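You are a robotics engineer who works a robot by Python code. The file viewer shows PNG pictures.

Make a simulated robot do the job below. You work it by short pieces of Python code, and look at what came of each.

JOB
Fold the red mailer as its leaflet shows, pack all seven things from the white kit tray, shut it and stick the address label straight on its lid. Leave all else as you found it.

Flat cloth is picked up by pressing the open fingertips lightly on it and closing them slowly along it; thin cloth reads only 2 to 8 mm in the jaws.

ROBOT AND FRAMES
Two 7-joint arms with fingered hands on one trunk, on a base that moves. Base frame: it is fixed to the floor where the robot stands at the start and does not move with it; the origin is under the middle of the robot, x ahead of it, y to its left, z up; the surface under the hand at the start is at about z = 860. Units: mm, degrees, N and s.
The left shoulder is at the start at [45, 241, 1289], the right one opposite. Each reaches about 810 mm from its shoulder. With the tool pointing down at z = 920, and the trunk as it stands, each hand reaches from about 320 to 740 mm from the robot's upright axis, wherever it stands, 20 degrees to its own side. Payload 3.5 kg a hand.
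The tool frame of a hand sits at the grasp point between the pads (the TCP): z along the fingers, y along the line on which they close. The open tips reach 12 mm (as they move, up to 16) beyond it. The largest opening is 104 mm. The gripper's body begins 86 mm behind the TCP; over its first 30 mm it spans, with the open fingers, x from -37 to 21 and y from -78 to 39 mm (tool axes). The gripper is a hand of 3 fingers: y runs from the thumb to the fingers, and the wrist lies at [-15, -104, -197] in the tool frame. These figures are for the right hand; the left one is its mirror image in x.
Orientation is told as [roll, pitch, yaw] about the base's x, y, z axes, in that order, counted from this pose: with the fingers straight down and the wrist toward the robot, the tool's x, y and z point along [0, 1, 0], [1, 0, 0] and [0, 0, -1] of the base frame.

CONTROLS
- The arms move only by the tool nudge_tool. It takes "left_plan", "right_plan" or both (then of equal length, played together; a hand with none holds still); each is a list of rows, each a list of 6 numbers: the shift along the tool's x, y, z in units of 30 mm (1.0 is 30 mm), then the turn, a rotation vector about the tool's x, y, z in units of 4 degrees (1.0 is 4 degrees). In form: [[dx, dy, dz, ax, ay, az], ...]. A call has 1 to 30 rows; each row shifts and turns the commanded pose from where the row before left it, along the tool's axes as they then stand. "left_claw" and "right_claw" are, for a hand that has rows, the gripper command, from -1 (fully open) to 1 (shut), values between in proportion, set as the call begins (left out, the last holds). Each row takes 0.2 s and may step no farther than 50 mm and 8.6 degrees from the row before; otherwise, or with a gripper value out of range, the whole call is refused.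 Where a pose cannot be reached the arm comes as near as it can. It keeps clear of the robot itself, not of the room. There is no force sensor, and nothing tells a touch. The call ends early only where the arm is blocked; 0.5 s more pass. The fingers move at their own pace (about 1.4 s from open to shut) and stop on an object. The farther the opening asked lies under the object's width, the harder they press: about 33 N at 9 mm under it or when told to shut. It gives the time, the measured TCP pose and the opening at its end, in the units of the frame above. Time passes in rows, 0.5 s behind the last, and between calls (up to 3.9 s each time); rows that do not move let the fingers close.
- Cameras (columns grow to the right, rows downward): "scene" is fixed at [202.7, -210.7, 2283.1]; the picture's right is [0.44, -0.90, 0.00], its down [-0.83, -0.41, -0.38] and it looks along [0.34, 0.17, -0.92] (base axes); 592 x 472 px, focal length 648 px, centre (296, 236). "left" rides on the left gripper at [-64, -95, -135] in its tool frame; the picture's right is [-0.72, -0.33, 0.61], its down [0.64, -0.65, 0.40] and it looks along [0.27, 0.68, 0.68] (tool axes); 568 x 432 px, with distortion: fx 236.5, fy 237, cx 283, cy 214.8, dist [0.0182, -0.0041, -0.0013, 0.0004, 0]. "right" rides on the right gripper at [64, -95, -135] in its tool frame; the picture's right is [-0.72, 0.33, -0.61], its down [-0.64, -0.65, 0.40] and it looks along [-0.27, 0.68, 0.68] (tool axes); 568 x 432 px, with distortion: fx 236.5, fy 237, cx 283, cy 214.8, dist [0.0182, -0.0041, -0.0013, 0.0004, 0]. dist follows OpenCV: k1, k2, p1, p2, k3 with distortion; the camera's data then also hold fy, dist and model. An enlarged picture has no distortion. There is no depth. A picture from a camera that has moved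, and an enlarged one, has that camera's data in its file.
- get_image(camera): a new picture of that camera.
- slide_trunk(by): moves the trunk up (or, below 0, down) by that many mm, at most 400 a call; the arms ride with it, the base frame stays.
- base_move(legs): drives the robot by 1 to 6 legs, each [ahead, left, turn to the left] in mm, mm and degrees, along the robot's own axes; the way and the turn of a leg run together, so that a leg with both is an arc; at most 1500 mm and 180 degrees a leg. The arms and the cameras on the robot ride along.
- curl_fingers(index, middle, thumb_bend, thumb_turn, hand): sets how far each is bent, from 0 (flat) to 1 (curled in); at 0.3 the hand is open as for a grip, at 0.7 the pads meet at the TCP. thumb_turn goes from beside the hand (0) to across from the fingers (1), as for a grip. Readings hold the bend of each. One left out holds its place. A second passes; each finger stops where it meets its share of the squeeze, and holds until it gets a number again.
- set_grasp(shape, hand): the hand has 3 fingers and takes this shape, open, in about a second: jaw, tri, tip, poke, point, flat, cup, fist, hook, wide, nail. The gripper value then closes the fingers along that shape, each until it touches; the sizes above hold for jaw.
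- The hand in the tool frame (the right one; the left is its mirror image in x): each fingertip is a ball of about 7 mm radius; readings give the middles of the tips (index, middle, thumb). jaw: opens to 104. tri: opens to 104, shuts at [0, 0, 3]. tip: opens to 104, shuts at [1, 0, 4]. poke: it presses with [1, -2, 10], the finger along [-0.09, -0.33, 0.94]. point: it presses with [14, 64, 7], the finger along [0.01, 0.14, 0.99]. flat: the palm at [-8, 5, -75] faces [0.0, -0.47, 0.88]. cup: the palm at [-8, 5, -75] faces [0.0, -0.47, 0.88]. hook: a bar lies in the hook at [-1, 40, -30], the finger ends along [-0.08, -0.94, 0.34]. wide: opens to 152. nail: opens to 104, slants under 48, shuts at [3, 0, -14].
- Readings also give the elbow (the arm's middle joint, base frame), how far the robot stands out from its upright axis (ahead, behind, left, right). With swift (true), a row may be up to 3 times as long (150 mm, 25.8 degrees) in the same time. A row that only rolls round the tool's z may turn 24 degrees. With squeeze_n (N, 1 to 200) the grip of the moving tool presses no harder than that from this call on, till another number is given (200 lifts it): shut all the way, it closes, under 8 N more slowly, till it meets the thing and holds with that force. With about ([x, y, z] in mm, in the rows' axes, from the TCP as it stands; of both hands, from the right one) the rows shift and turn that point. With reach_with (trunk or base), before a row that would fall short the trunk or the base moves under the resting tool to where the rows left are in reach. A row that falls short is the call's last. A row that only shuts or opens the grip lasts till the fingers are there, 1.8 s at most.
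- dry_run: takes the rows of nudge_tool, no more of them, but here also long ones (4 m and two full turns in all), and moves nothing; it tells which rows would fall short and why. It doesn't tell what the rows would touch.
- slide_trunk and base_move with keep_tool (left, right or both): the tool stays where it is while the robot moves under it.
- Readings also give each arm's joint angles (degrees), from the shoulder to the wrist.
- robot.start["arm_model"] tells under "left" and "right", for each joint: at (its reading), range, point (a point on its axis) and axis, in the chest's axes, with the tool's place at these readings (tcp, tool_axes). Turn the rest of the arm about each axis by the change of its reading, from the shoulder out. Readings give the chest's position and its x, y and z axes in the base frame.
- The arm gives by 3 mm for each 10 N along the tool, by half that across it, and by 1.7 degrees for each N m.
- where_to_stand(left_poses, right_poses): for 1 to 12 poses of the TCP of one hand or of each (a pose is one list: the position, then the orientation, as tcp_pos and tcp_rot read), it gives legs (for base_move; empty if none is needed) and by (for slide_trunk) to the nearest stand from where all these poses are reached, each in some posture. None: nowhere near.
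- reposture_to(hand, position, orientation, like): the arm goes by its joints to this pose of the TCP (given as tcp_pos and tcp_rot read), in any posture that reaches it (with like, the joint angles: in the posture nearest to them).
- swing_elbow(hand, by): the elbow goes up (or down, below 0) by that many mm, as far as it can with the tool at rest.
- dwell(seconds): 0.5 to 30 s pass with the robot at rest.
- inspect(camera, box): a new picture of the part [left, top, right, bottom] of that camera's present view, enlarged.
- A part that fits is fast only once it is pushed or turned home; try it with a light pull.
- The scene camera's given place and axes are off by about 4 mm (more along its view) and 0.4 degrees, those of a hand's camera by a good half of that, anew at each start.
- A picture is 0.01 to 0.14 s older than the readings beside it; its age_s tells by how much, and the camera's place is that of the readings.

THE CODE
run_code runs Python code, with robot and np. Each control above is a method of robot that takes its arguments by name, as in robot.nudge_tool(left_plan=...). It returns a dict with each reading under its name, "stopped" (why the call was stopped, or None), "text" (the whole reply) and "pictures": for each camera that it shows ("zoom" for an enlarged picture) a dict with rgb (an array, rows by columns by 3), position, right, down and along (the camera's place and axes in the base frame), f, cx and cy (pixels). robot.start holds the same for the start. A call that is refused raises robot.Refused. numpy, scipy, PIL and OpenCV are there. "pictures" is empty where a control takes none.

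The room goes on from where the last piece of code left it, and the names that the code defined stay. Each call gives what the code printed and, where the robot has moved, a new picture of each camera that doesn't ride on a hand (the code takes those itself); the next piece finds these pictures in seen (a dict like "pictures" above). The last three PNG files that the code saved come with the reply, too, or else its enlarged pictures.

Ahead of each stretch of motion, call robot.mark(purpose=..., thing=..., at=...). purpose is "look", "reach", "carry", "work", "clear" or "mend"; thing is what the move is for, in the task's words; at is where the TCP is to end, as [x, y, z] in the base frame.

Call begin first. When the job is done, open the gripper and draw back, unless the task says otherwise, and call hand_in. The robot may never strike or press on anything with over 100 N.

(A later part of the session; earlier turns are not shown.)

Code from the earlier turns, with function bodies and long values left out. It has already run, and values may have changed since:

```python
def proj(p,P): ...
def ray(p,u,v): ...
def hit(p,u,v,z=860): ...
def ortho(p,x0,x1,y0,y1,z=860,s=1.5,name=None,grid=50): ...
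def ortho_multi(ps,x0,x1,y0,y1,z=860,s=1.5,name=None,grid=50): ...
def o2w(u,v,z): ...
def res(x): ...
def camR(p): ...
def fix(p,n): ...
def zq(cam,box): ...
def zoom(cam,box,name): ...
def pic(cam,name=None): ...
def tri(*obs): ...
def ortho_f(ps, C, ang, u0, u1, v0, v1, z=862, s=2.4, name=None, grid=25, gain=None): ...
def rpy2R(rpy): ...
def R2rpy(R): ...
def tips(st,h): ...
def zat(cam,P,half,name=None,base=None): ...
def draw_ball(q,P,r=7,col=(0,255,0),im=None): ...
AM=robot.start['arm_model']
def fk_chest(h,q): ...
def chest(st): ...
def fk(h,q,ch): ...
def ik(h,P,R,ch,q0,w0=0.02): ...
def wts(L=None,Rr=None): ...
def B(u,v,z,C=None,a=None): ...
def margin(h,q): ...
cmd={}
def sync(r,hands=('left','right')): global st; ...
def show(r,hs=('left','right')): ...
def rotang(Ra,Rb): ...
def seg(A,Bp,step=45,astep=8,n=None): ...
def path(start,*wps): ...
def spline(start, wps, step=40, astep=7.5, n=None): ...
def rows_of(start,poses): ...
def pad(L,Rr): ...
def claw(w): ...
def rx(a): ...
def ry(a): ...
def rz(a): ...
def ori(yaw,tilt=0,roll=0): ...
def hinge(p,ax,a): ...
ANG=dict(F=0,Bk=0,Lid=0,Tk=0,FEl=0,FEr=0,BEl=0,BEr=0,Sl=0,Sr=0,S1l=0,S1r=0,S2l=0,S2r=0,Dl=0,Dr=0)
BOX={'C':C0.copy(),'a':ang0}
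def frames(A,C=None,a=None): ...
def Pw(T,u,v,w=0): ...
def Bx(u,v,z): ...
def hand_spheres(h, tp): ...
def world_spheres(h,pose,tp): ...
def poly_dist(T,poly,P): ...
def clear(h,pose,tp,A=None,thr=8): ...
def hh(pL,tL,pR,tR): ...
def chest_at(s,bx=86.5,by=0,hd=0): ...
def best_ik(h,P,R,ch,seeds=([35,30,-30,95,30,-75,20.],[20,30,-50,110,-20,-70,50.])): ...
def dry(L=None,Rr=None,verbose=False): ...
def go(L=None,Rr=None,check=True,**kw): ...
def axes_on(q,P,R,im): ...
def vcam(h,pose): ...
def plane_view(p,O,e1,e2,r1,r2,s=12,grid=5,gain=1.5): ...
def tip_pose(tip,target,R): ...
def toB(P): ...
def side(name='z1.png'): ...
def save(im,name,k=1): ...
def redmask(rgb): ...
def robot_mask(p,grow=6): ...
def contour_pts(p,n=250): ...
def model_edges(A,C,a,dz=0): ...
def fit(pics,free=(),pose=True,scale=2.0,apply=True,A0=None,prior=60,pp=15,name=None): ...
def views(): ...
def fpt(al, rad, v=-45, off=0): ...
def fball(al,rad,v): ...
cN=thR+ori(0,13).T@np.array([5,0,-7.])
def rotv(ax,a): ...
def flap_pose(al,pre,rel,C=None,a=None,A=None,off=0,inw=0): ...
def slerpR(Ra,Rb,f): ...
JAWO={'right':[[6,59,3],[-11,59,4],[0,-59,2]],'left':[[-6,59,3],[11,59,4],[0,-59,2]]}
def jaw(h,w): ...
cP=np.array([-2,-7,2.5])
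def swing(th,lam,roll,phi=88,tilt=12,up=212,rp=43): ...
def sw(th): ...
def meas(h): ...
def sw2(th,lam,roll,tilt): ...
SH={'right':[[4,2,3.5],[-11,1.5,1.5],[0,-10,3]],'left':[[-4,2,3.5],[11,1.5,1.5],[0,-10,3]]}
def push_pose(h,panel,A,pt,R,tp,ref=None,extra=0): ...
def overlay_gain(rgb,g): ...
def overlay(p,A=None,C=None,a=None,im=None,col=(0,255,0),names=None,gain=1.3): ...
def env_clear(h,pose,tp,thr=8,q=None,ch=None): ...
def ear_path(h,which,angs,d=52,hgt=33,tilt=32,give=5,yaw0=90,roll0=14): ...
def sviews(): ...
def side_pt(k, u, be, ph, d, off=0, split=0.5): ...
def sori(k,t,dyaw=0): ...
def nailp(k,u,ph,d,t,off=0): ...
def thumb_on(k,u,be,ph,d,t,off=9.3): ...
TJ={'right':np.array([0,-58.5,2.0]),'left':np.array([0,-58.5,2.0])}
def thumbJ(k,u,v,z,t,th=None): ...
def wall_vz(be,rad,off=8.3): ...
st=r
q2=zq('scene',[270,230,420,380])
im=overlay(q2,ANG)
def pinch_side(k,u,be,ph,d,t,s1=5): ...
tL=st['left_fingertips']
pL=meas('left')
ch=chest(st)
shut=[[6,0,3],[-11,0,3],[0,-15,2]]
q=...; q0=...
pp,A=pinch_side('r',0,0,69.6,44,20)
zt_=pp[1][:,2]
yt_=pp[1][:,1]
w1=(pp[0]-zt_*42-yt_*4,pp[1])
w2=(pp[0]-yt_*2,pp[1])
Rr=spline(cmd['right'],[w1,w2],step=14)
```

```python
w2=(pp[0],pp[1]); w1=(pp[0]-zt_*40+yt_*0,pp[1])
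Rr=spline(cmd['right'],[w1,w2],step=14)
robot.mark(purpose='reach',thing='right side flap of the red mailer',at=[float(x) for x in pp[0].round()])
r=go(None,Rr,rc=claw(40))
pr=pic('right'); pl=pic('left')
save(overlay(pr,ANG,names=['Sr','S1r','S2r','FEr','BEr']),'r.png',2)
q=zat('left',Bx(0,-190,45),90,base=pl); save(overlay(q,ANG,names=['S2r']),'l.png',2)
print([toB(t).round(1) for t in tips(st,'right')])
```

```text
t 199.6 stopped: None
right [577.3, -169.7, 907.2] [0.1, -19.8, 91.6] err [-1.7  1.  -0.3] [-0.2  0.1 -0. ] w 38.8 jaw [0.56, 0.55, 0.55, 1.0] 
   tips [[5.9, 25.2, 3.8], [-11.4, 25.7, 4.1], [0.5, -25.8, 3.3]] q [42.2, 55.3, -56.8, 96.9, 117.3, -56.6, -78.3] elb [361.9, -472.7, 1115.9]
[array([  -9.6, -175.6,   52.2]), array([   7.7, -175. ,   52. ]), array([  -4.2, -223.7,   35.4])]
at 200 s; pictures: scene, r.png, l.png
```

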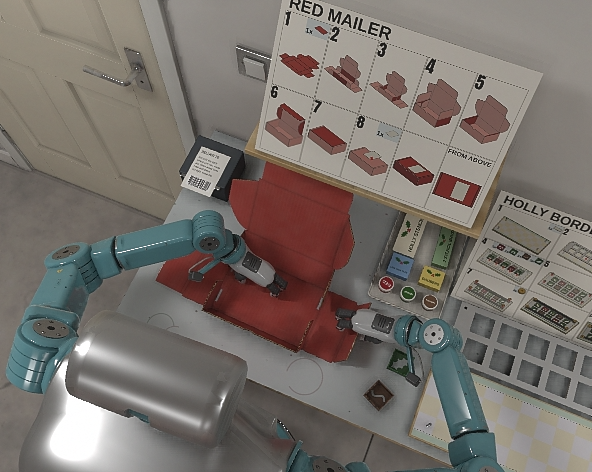

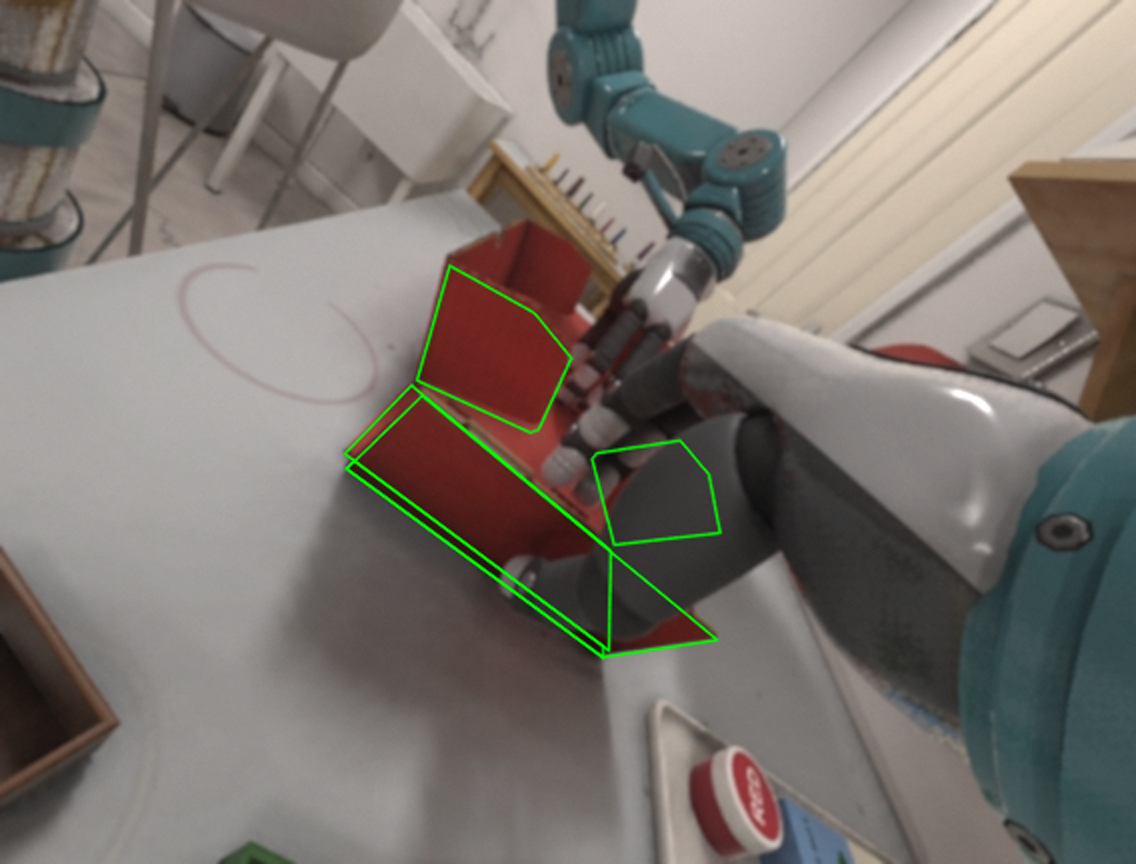

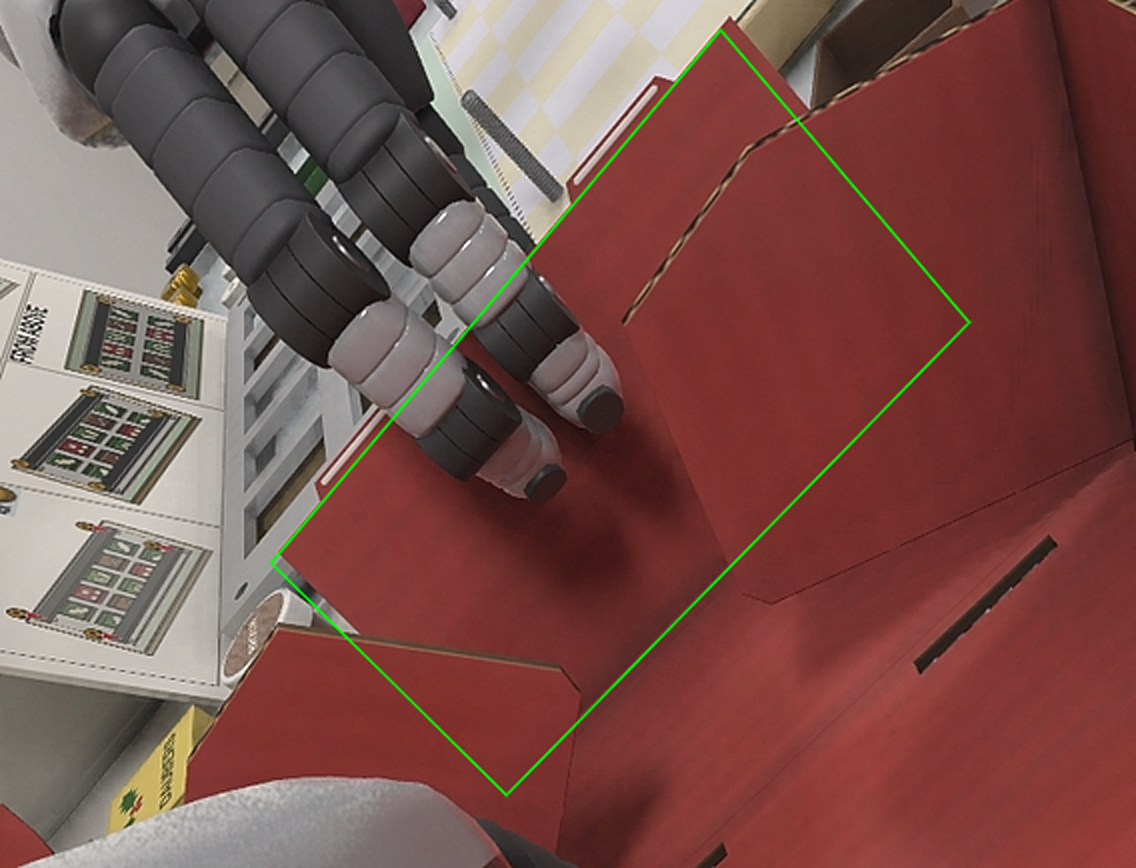

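```python
tab=[(0,69.6,20),(15,67,12),(30,64,4),(45,61,-3),(60,57,-10),(75,54,-16),(85,52,-21),(92,50,-24)]
def Rpin(be):
    T=np.array(tab); return pinch_side('r',0,be,np.interp(be,T[:,0],T[:,1]),44,np.interp(be,T[:,0],T[:,2]))
robot.mark(purpose='work',thing='right side wall of the red mailer',at=[float(x) for x in Rpin(92)[0][0].round()])
r=go(None,[cmd['right']],rc=1,squeeze_n=25)
Rr=[Rpin(b)[0] for b in (3,8,15,23,32,41,50)]
r=go(None,Rr)
A=Rpin(50)[1]
pr=pic('right'); pl=pic('left')
save(overlay(pr,A,names=['Sr','S1r','S2r','FEr','BEr','F']),'r.png',2)
save(overlay(pl,A,names=['Sr','S1r','S2r','FEr','BEr','F']),'l.png',2)
print([toB(t).round(1) for t in tips(st,'right')]); show(st,['left'])
```

```text
t 202.9 stopped: None
right [579.1, -170.3, 907.9] [0.0, -19.8, 91.6] err [0.1 0.4 0.4] [-0.2 -0.  -0. ] w 0.0 jaw [0.71, 0.71, 0.67, 1.0] 
   tips [[5.7, 0.9, 2.8], [-7.1, 1.1, 4.4], [0.9, -10.4, 1.8]] q [42.2, 55.3, -56.8, 96.9, 117.3, -56.5, -78.3] elb [363.0, -475.0, 1117.8]
t 204.8 stopped: None
right [576.2, -111.8, 963.0] [-0.1, 5.6, 91.8] err [-1.1 -0.4  0.2] [-0.3 -0.1  0.2] w 0.0 jaw [0.71, 0.71, 0.67, 1.0] 
   tips [[5.7, 0.9, 2.8], [-13.8, 0.7, 3.9], [0.9, -10.4, 1.8]] q [65.3, 44.4, -70.1, 111.7, 85.7, -68.5, -31.3] elb [442.1, -432.8, 1151.8]
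[array([  -8.8, -142.1,  100.1]), array([  10.7, -142.3,   99.1]), array([  -4. , -153.2,  102.2])]
t 204.8 stopped: None
left [588.3, 60.5, 874.2] [0.2, -0.5, -84.6] err [ 2.1 -1.2  7.7] [ 0.2 -0.2  0.1] w 59.2 jaw [0.48, 0.5, 0.47, 1.0] 
   tips [[-5.3, 35.2, 2.7], [10.8, 33.8, 2.8], [0.2, -42.3, 1.4]] q [41.8, 30.9, -54.9, 100.7, 67.9, -66.3, -35.4] elb [407.2, 377.7, 1050.0]
at 205 s; pictures: scene, r.png, l.png
```

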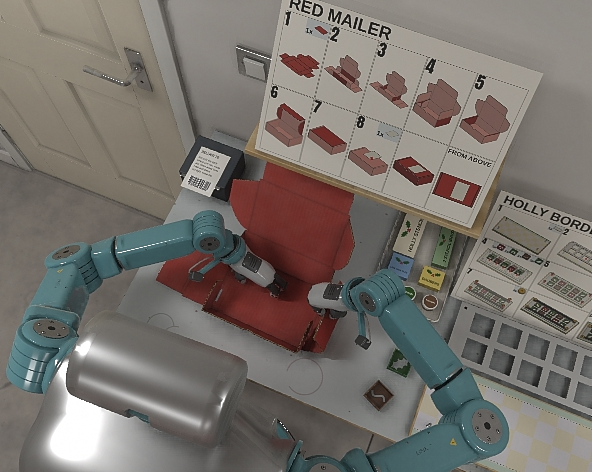

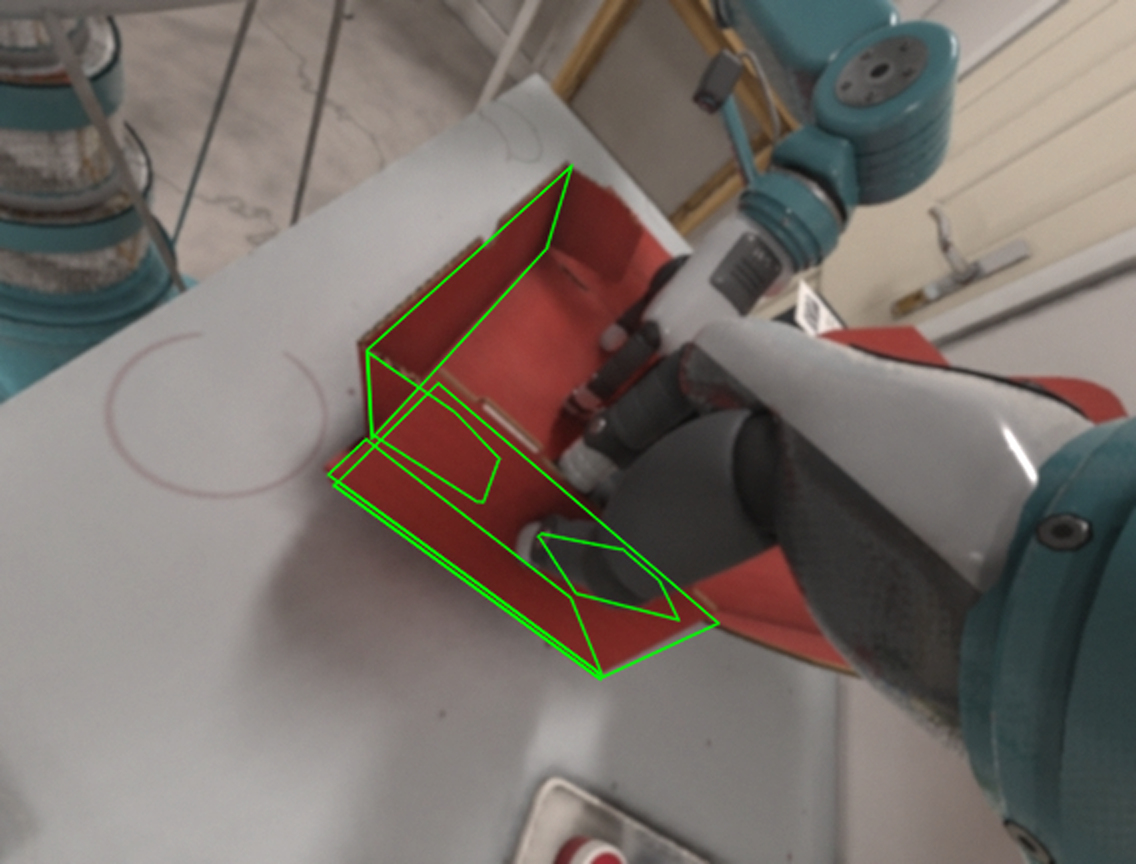

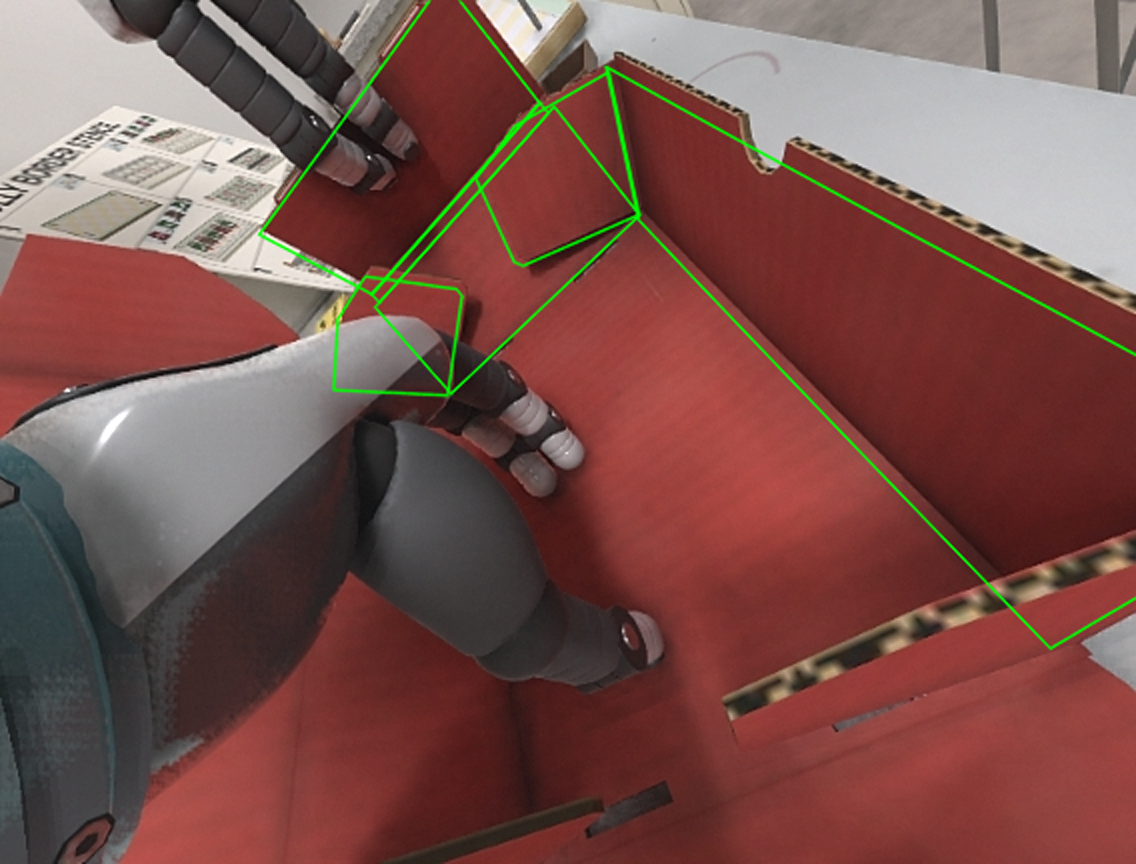

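```python
Rr=[Rpin(b)[0] for b in (58,67,76,84,89,92)]
r=go(None,Rr)
A=Rpin(92)[1]
pr=pic('right'); pl=pic('left')
save(overlay(pr,A,names=['Sr','S1r','S2r','FEr','BEr','F']),'r.png',2)
save(pl['rgb'],'l.png',2)
q=zq('scene',[240,260,390,380]); save(overlay(q,A,names=['Sr','S1r','S2r','FEr','BEr','F']),'s.png',2)
print([toB(t).round(1) for t in tips(st,'right')]); show(st,['left'])
```

```text
t 206.6 stopped: None
right [574.7, -39.6, 965.9] [-0.3, 24.6, 91.6] err [-0.6  0.   2.6] [-0.6 -0.3  0.1] w 0.0 jaw [0.71, 0.71, 0.66, 1.0] 
   tips [[5.7, 0.9, 2.8], [-10.9, 1.3, 3.7], [0.9, -10.4, 1.8]] q [75.1, 20.5, -79.5, 102.3, 74.8, -84.8, -12.5] elb [509.4, -318.8, 1164.7]
[array([ -8.2, -70.8, 103. ]), array([  8.4, -70.8, 102. ]), array([ -3.5, -80.7, 108.6])]
t 206.6 stopped: None
left [588.2, 60.6, 874.2] [0.2, -0.5, -84.5] err [ 2.  -1.1  7.7] [ 0.2 -0.2  0.2] w 58.9 jaw [0.48, 0.5, 0.47, 1.0] 
   tips [[-5.9, 36.2, 2.4], [10.8, 33.8, 2.8], [1.2, -42.0, 1.9]] q [41.8, 30.9, -54.9, 100.7, 67.9, -66.2, -35.4] elb [407.2, 377.7, 1050.0]
at 207 s; pictures: scene, r.png, l.png, s.png
```

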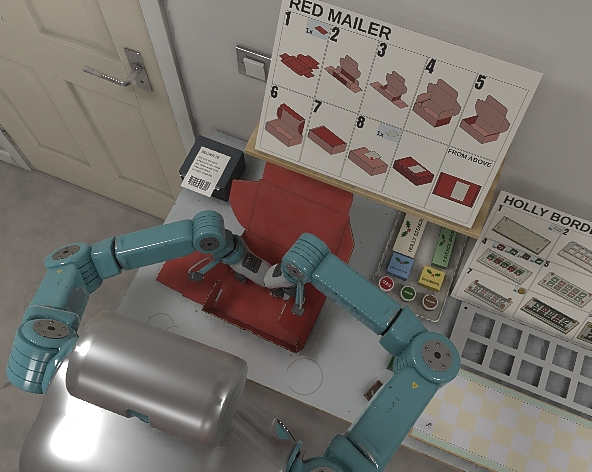

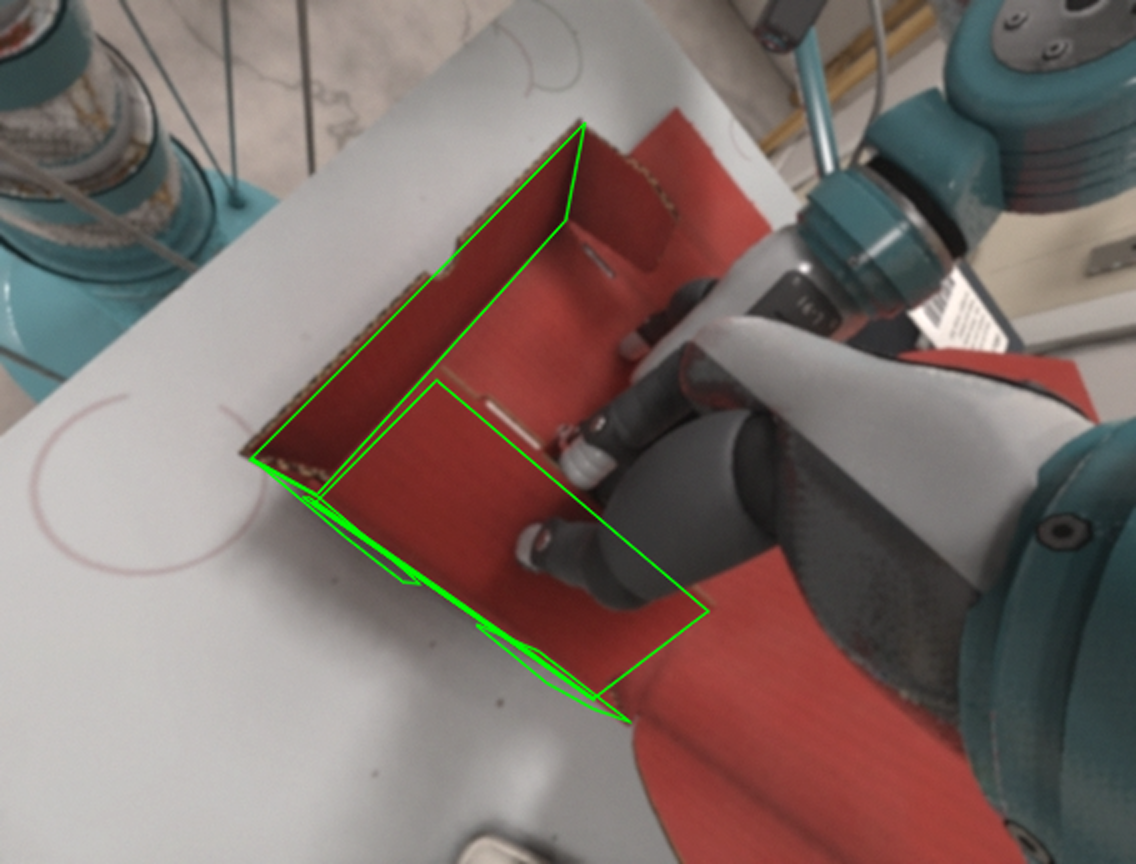

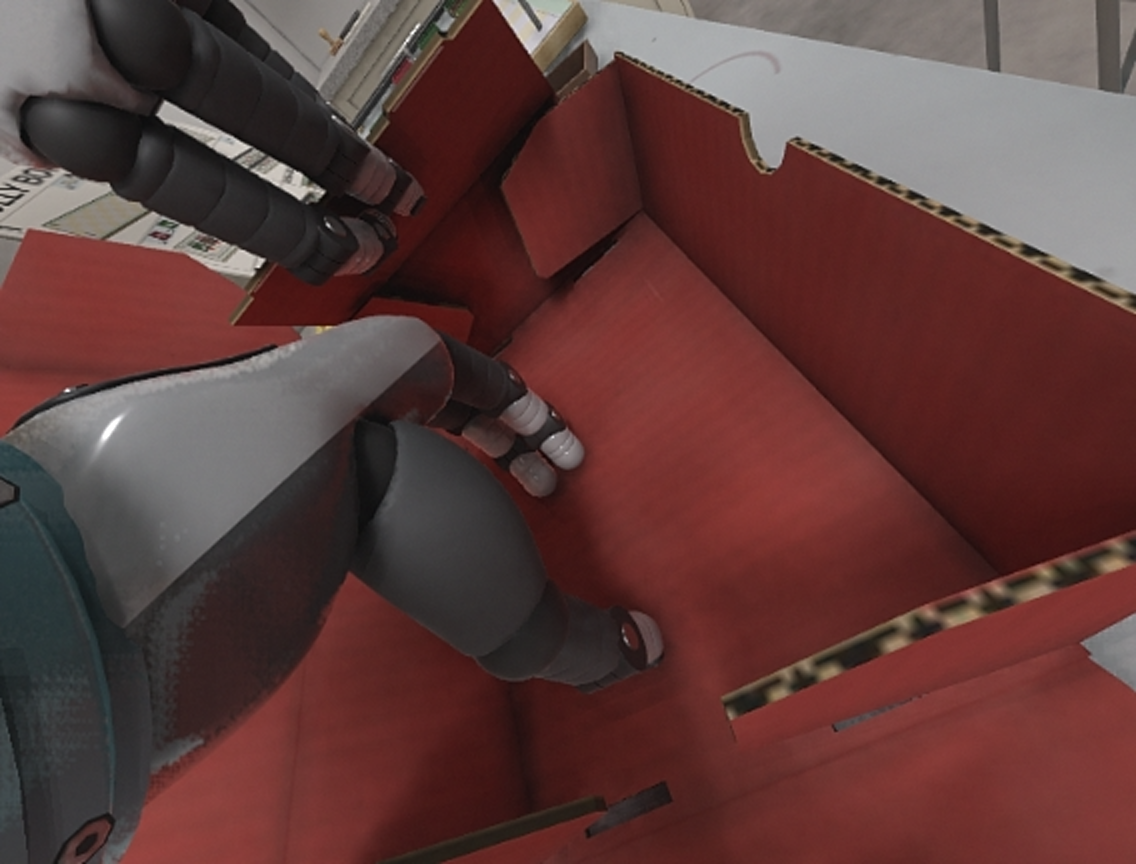

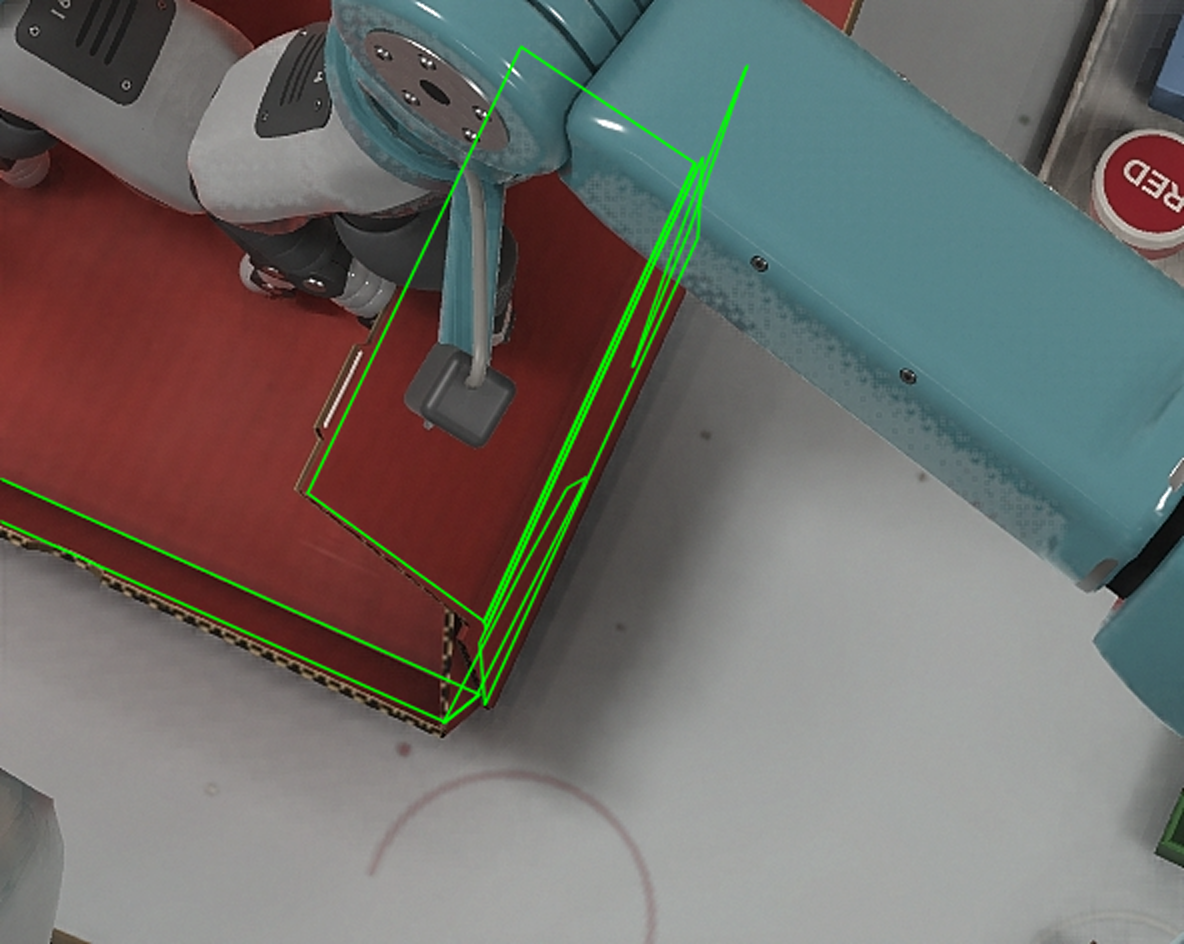

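```python
def Aside(be,ph,s1=5,k='r',A0=None):
    A=dict(ANG if A0 is None else A0); A['S'+k]=be; A['S1'+k]=s1; A['S2'+k]=ph-s1; return A
JO=jaw('right',102)
for be in (30,38,46):
    A=Aside(be,68); print('be',be)
    for v,z,t in [(196,78,15),(200,55,30),(192,34,42),(176,24,46),(166,24,46)]:
        p=thumbJ('r',0,v,z,t); q,e=best_ik('right',p[0],p[1],ch,seeds=(st['right_joint angles'],))
        print('  ',v,z,t,toB(p[0]).round(0),clear('right',p,JO,A,thr=8),'|',env_clear('right',p,JO,thr=15,q=q), q.round(0) if be==30 else '')
def hs(tilt,roll=-82,dyaw=0): return ori(BOX['a']+dyaw,tilt,roll)
for tilt in (9,13):
    R=hs(tilt); p=tip_pose([0,-56,3],Bx(-38,98,71),R)
    q,e=best_ik('left',p[0],p[1],ch,seeds=(st['left_joint angles'],[10,30,-20,100,-10,-30,0],[20,30,-30,100,100,-40,-90]))
    print(toB(p[0]).round(0),q.round(0),e,env_clear('left',p,jaw('left',98),thr=40,q=q), fk('left',q,ch)[2][3].round(0))
```

```text
be 30
   196 78 15 [  -0. -140.   95.]  |  [ 48.  49. -56. 107. 101. -59. -54.]
   200 55 30 [  -0. -150.   86.]  |  [ 30.  44. -36.  99. 112. -64. -73.]
   192 34 42 [   0. -150.   75.] Sr-tipT:7.0 S1r-tipT:3.1 S2r-tipT:3.1 |  [ 25.  40. -32.  89. 123. -68. -87.]
   176 24 46 [  -0. -137.   67.] Sr-thumb:2.9 Sr-tipT:1.9 S1r-thumb:0.3 S1r-tipT:4.2 S2r-palm:0.4 S2r-thumb:0.3 |  [ 25.  38. -34.  86. 127. -68. -93.]
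   166 24 46 [  -0. -127.   67.] Sr-thumb:-5.4 Sr-tipT:-3.1 S1r-thumb:-5.4 S2r-palm:-3.5 S2r-thumb:-4.0 |  [ 25.  36. -33.  87. 125. -67. -91.]
be 38
   196 78 15 [  -0. -140.   95.]  |  
   200 55 30 [  -0. -150.   86.]  |  
   192 34 42 [   0. -150.   75.]  |  
   176 24 46 [  -0. -137.   67.] S2r-palm:6.4 |  
   166 24 46 [  -0. -127.   67.] Sr-thumb:4.2 Sr-tipT:4.3 S1r-thumb:3.3 S2r-palm:-1.6 S2r-thumb:3.3 |  
be 46
   196 78 15 [  -0. -140.   95.]  |  
   200 55 30 [  -0. -150.   86.]  |  
   192 34 42 [   0. -150.   75.]  |  
   176 24 46 [  -0. -137.   67.]  |  
   166 24 46 [  -0. -127.   67.]  |  
[ 17. 101.  80.] [ -2.  37. -20. 100. 139. -30. -32.] 0.002239046998607235 table-wrist:33.3 table-arm:29.2 [ 225.  416. 1012.]
[ 16. 101.  84.] [ -3.  35. -18.  99. 139. -32. -37.] 0.0019310195721667287 table-wrist:29.9 table-arm:25.7 [ 220.  406. 1005.]
at 207 s; pictures: none, as the robot has not moved
```

```python
r=robot.dwell(seconds=1.5)
back=[Rpin(b)[0] for b in (82,68,54)]
wps=[thumbJ('r',0,*x) for x in [(198,78,15),(202,55,30),(194,34,41),(180,25,45)]]
Rr=spline(back[-1],wps,step=22)
print(len(Rr)); 
robot.mark(purpose='reach',thing='right side wall of the red mailer',at=[float(x) for x in Rr[-1][0].round()])
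r=go(None,back[:2],quiet=True) if False else None
r=go(None,back+Rr,rc=-1,squeeze_n=200)
pr=pic('right'); pl=pic('left'); V=[pr,pl,zq('scene',[250,260,400,380])]
A,_,_=fit(V,['Sr','S2r','FEr','BEr'],pose=False,A0=Aside(38,68),apply=True)
save(overlay(pr,A,names=['Sr','S1r','S2r','FEr','BEr','F']),'r.png',2)
save(overlay(pl,A,names=['Sr','S1r','S2r','FEr','BEr','F']),'l.png',2)
save(overlay(V[2],A,names=['Sr','S1r','S2r','FEr','BEr','F']),'s.png',2)
print([toB(t).round(1) for t in tips(st,'right')])
```

```text
8
t 211.0 stopped: None
right [577.7, -108.7, 929.3] [-0.1, -44.9, 91.9] err [-1.6  0.4  1.5] [-0.1 -0.1  0.2] w 97.1 jaw [0.32, 0.3, 0.34, 0.97] 
   tips [[5.7, 54.4, 4.3], [-10.6, 59.0, 4.1], [0.0, -59.1, 2.5]] q [31.0, 44.3, -45.6, 87.8, 135.8, -61.3, -96.8] elb [352.6, -435.8, 1061.4]
fit C [575.2  30.9] a 1.65 {'Sr': np.float64(38.2), 'S2r': np.float64(69.8), 'FEr': np.float64(87.2), 'BEr': np.float64(86.1)} med 2.63 in 0.41
[array([ -7.4, -98.1, 104.6]), array([  8.9, -94.9, 108.1]), array([  -1.4, -179.7,   25.8])]
at 214 s; pictures: scene, r.png, l.png, s.png
```

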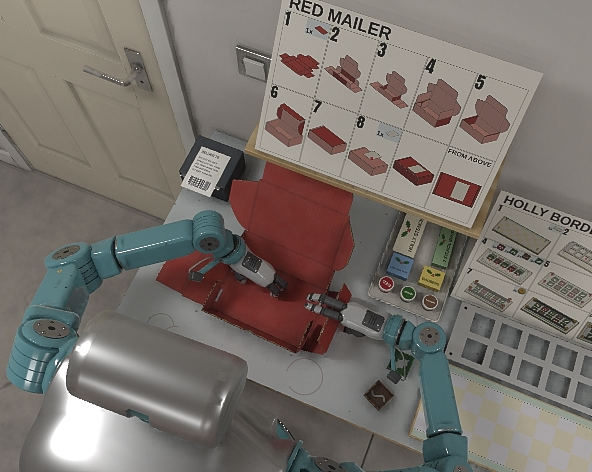

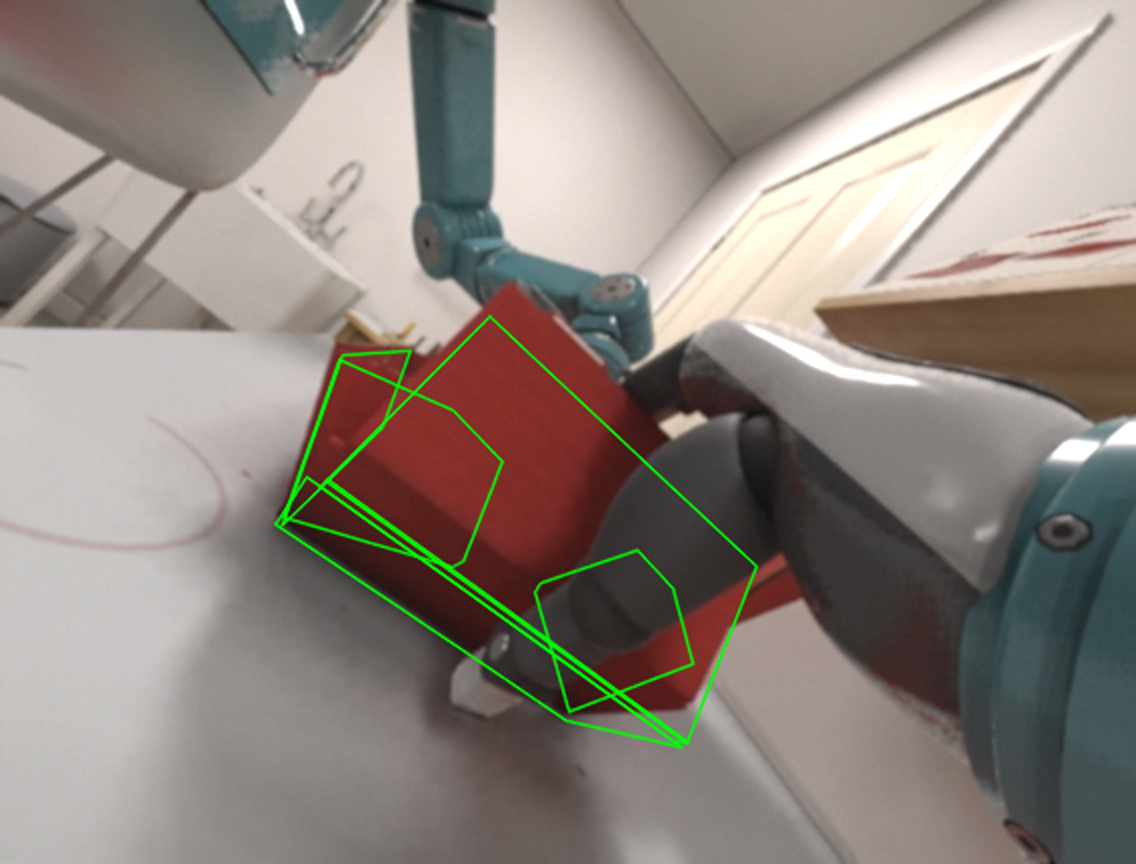

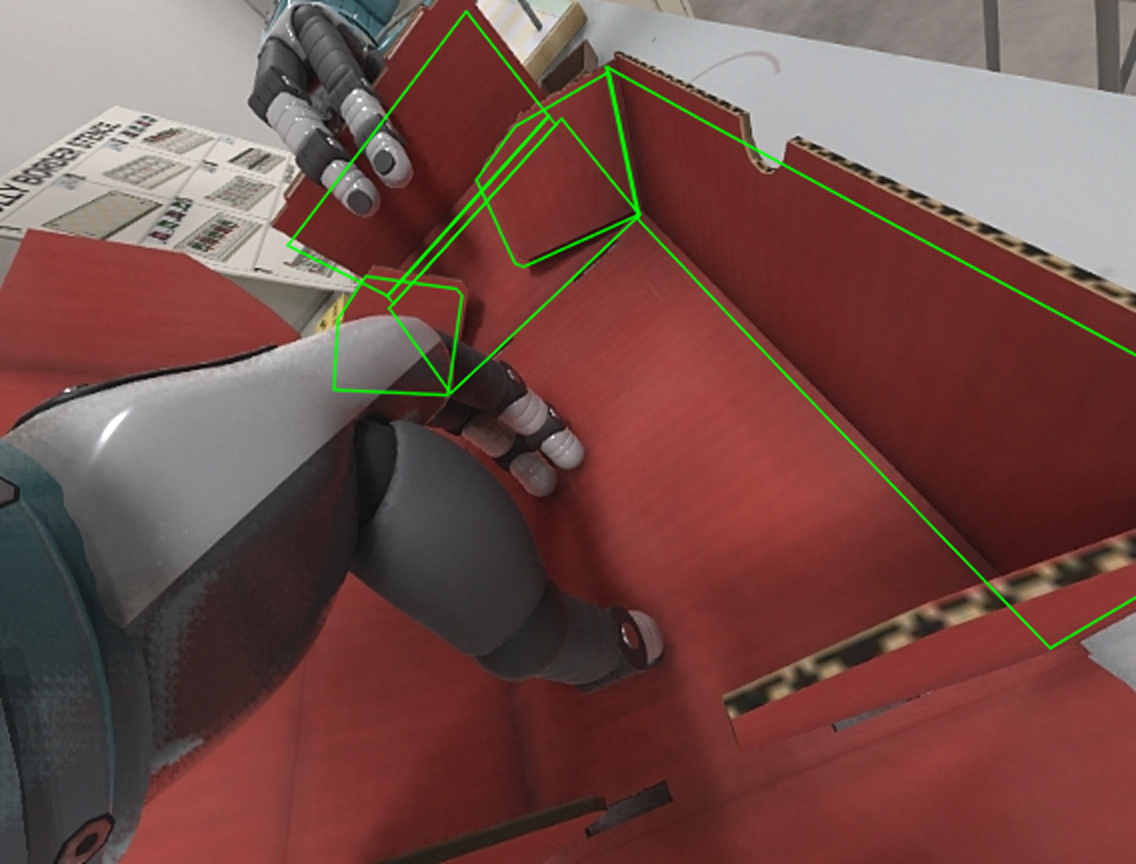

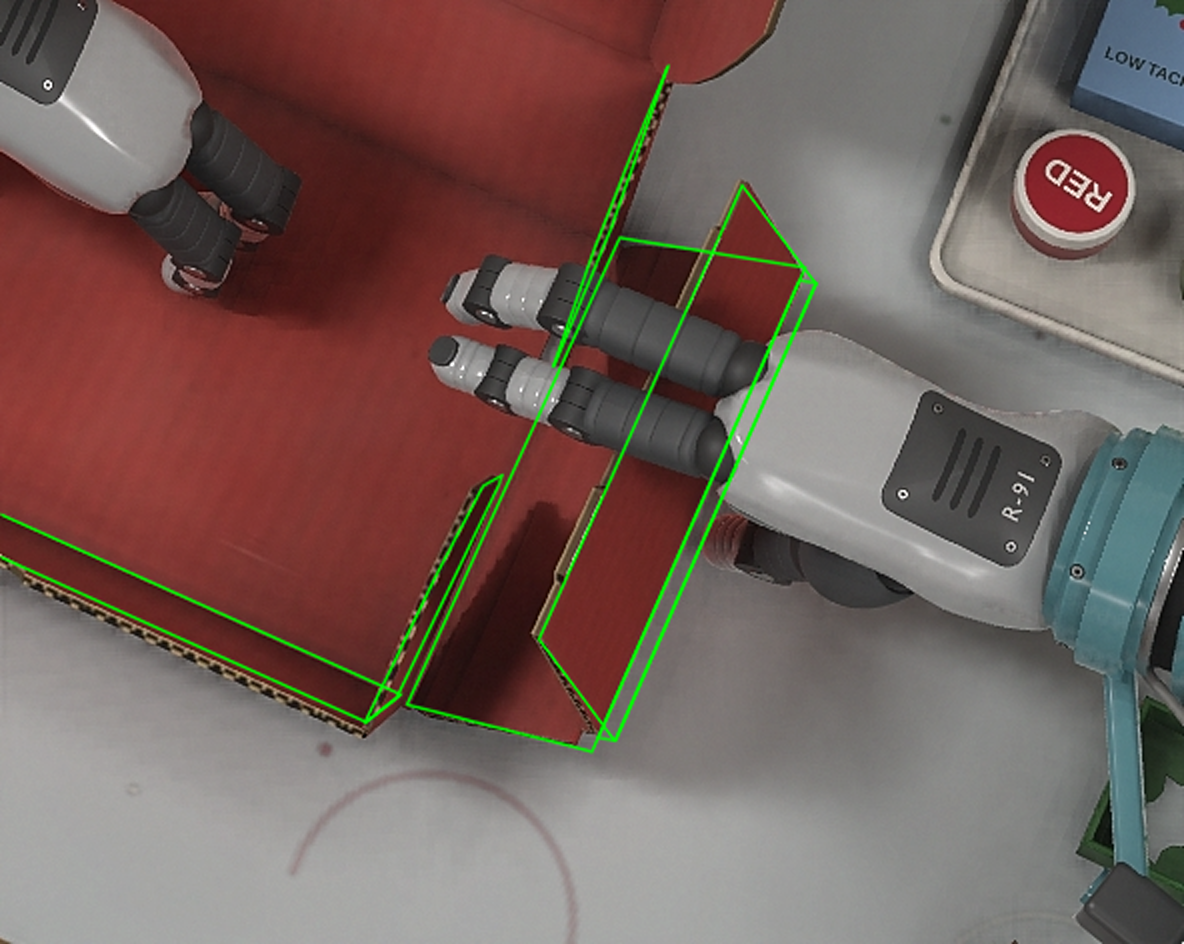

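```python
for be,ph in ((46,60),(50,56)):
    A,_,_=fit(V,['Sr','S2r'],pose=False,A0=Aside(be,ph),apply=False)
ANG.update(A)
save(overlay(pr,A,names=['Sr','S1r','S2r','F']),'r.png',2)
q=zq('scene',[180,230,300,326]); save(overlay(q,A,names=['FEl','BEl','F','Bk','Sl','Dl']),'s.png',2)
print(clear('right',meas('right'),st['right_fingertips'],A,thr=10))
```

```text
fit C [575.2  30.9] a 1.65 {'Sr': np.float64(42.9), 'S2r': np.float64(60.8)} med 2.69 in 0.4
fit C [575.2  30.9] a 1.65 {'Sr': np.float64(42.9), 'S2r': np.float64(60.8)} med 2.69 in 0.4
at 216 s; pictures: r.png, s.png
```

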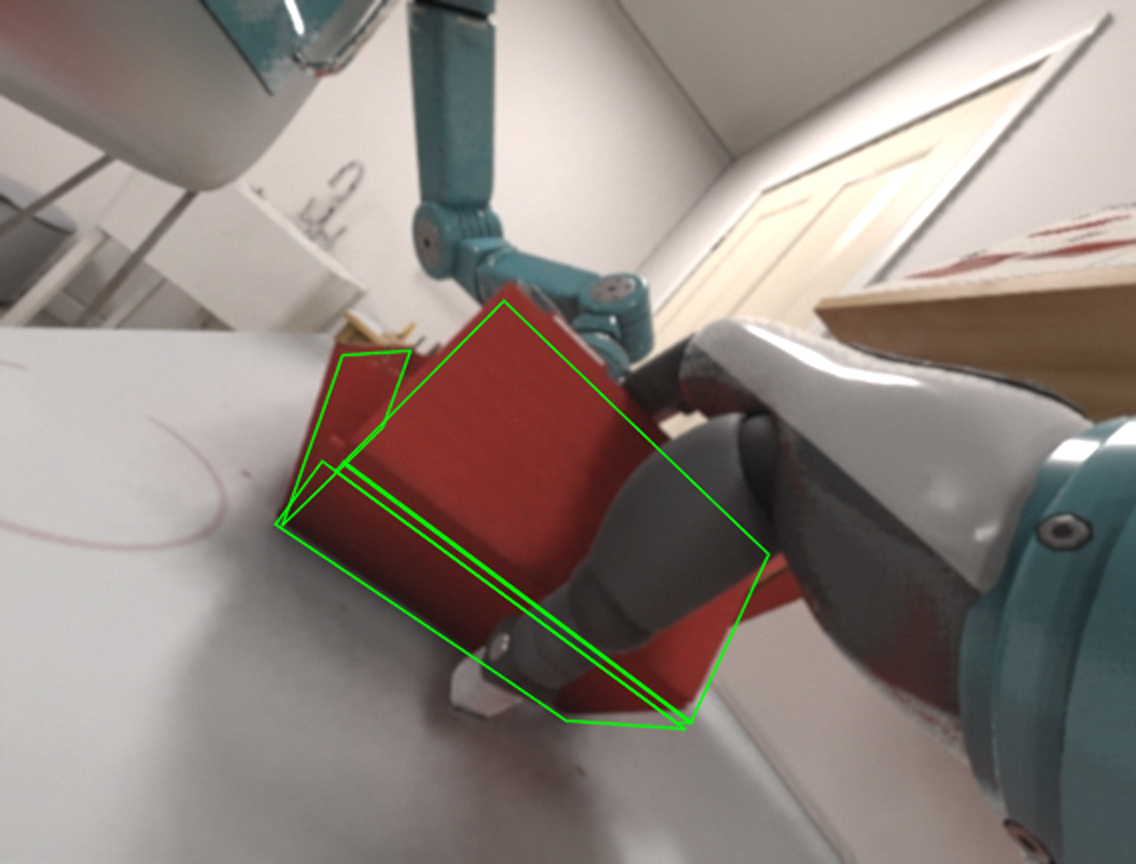

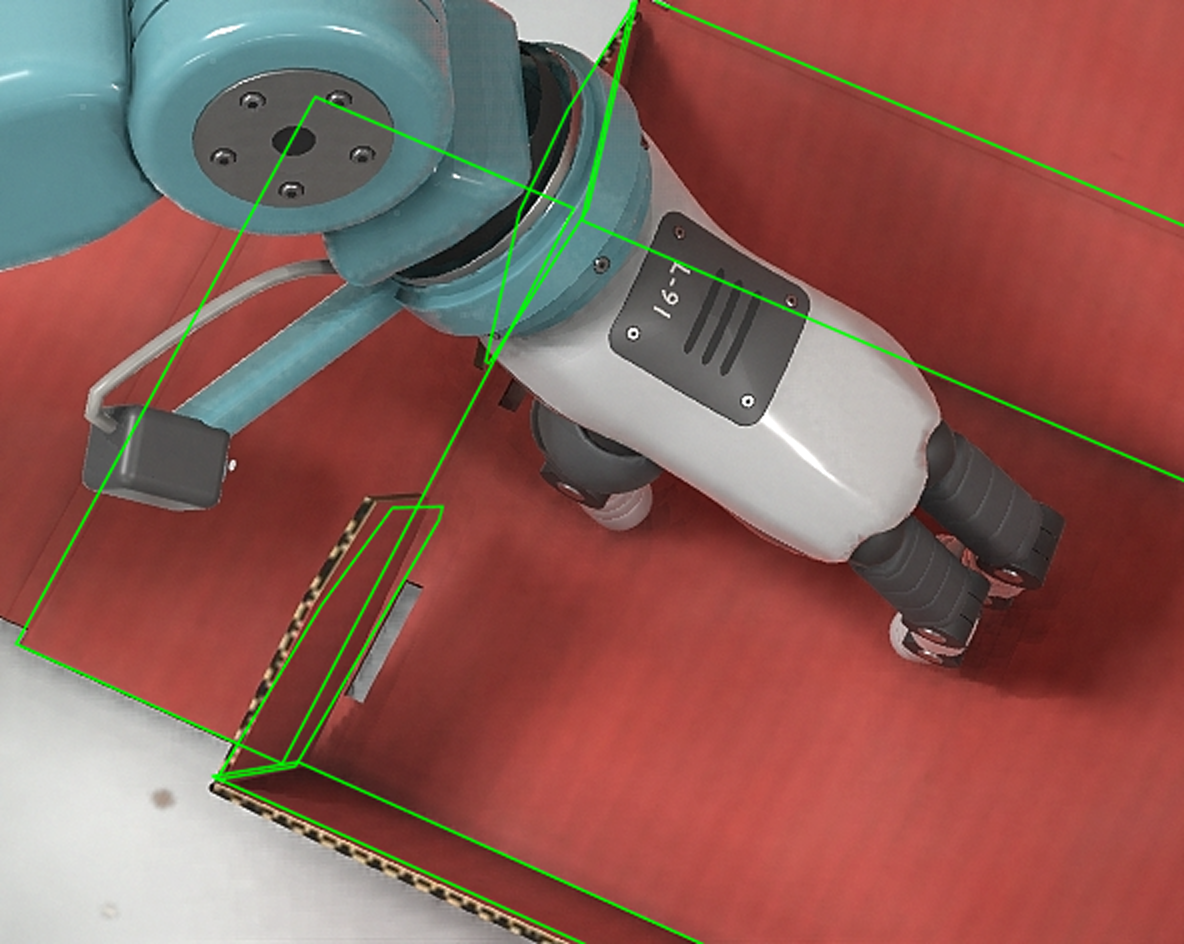

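```python
ANG.update(Sr=44,S1r=5,S2r=55,F=67.5,FEl=93)
def Lth(u,z,tilt,w=104,v=98,roll=-83):
    return tip_pose([0,-min(w/2+7,59),2.5],Bx(u,v,z),hs(tilt,roll))
def front_pt(F,a=34,off=8):
    l=np.radians(90-F); h=66.7-0.067*a+off
    return -74.3+a*np.cos(l)-h*np.sin(l), 0.8+a*np.sin(l)+h*np.cos(l)
print(front_pt(67.5),front_pt(91))
pA=Lth(-68,92,14)
P0,R0l=cmd['left']
w1=(P0+[0,0,45],slerpR(R0l,pA[1],0.06)); w2=(Bx(0,70,108),slerpR(R0l,pA[1],0.38)); w3=(Bx(-8,95,122),slerpR(R0l,pA[1],0.8))
L=spline(cmd['left'],[w1,w2,w3,pA],step=30)
q=st['left_joint angles']
for p in L:
    q,e=best_ik('left',p[0],p[1],ch,seeds=(q,))
    print(toB(p[0]).round(0),q.round(0),clear('left',p,jaw('left',104),thr=12),'|',env_clear('left',p,jaw('left',104),thr=25,q=q),hh(p,jaw('left',104),meas('right'),st['right_fingertips'])[0])
print(dry(L,None,True))
```

```text
(np.float64(-70.60279543336078), np.float64(80.72044020394546)) (np.float64(-39.04124018568175), np.float64(72.61758795974852))
[12. 30. 39.] [ 42.  32. -52. 103.  71. -67. -33.] BEl-thumb:11.8 |  51
[12. 31. 60.] [ 41.  34. -49. 105.  75. -67. -30.]  |  48
[ 9. 38. 77.] [ 39.  36. -45. 106.  80. -65. -28.]  |  58
[ 6. 49. 90.] [ 36.  39. -41. 108.  86. -62. -27.] FEl-tipT:8.4 |  74
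[  3.  61. 101.] [ 32.  42. -37. 109.  91. -60. -26.] FEl-tipT:1.9 |  88
[  0.  69. 108.] [ 27.  44. -33. 109.  96. -57. -26.] FEl-tipT:3.3 |  102
[ -1.  75. 111.] [ 23.  44. -30. 109. 100. -54. -26.] FEl-tipT:5.2 |  112
[ -3.  80. 115.] [ 18.  45. -26. 109. 105. -51. -26.] FEl-tipT:6.8 |  123
[ -4.  84. 118.] [ 13.  44. -23. 109. 109. -48. -26.] FEl-tipT:8.3 |  133
[ -6.  88. 120.] [  9.  43. -20. 109. 112. -46. -26.] FEl-tipT:9.9 |  143
[ -7.  92. 121.] [  4.  42. -17. 109. 116. -43. -26.] FEl-tipT:11.8 |  152
[ -8.  95. 122.] [ -0.  40. -14. 109. 119. -41. -26.]  |  161
[ -9.  97. 120.] [ -4.  37. -12. 109. 122. -39. -26.]  |  168
[-10.  99. 114.] [ -8.  34. -10. 108. 124. -37. -26.]  |  175
[-11. 100. 107.] [-11.  30.  -8. 107. 127. -36. -27.] FEl-thumb:10.6 |  181
DRY: every row is in reach
left fingertips at the last pose, as now bent (base frame): [[596.0, 128.0, 981.0], [598.0, 130.0, 964.0], [521.0, 128.0, 957.0]]
True
at 218 s; pictures: scene
```

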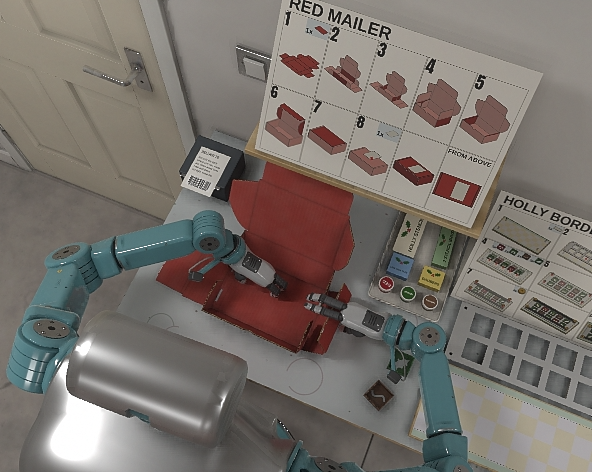

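```python
w1=(P0+[0,0,48],slerpR(R0l,pA[1],0.05)); w2=(Bx(0,60,120),slerpR(R0l,pA[1],0.36)); w3=(Bx(-8,92,128),slerpR(R0l,pA[1],0.8))
L=spline(cmd['left'],[w1,w2,w3,pA],step=30)
print([clear('left',p,jaw('left',104),thr=10) for p in L])
robot.mark(purpose='reach',thing='left corner ears of the red mailer',at=[float(x) for x in pA[0].round()])
r=go(L[:1],None,quiet=True) if False else None
r=go(L,None,lc=-1)
pl=pic('left'); V=[pl,zq('scene',[160,180,310,340]),zq('scene',[270,205,410,385])]
A,_,_=fit(V[1:],['F','Bk','FEl','BEl'],pose=True,apply=True)
save(overlay(pl,A,names=['FEl','BEl','F','Bk','Dl']),'l.png',2)
save(overlay(V[1],A,names=['FEl','BEl','F','Bk','Sl','Dl']),'s.png',2)
print([toB(t).round(1) for t in tips(st,'left')])
```

```text
['', '', '', '', '', '', '', '', '', '', '', '', '', '', '', '']
t 223.4 stopped: None
left [563.2, 129.9, 967.0] [-82.9, -13.9, 1.9] err [ 1.7 -1.1  0.4] [0.1 0.1 0.3] w 98.2 jaw [0.3, 0.3, 0.34, 0.98] 
   tips [[-5.8, 59.0, 2.7], [10.0, 59.0, 3.7], [0.5, -59.4, 1.6]] q [-11.3, 30.1, -8.6, 107.9, 127.0, -35.4, -27.1] elb [185.3, 386.6, 999.0]
fit C [574.7  30.3] a 1.41 {'F': np.float64(69.0), 'Bk': np.float64(57.5), 'FEl': np.float64(97.8), 'BEl': np.float64(93.8)} med 0.42 in 0.74
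[array([ 47. ,  97. , 126.4]), array([ 50.8,  98. , 111.1]), array([-66.5,  97.9,  92.1])]
at 226 s; pictures: scene, l.png, s.png
```

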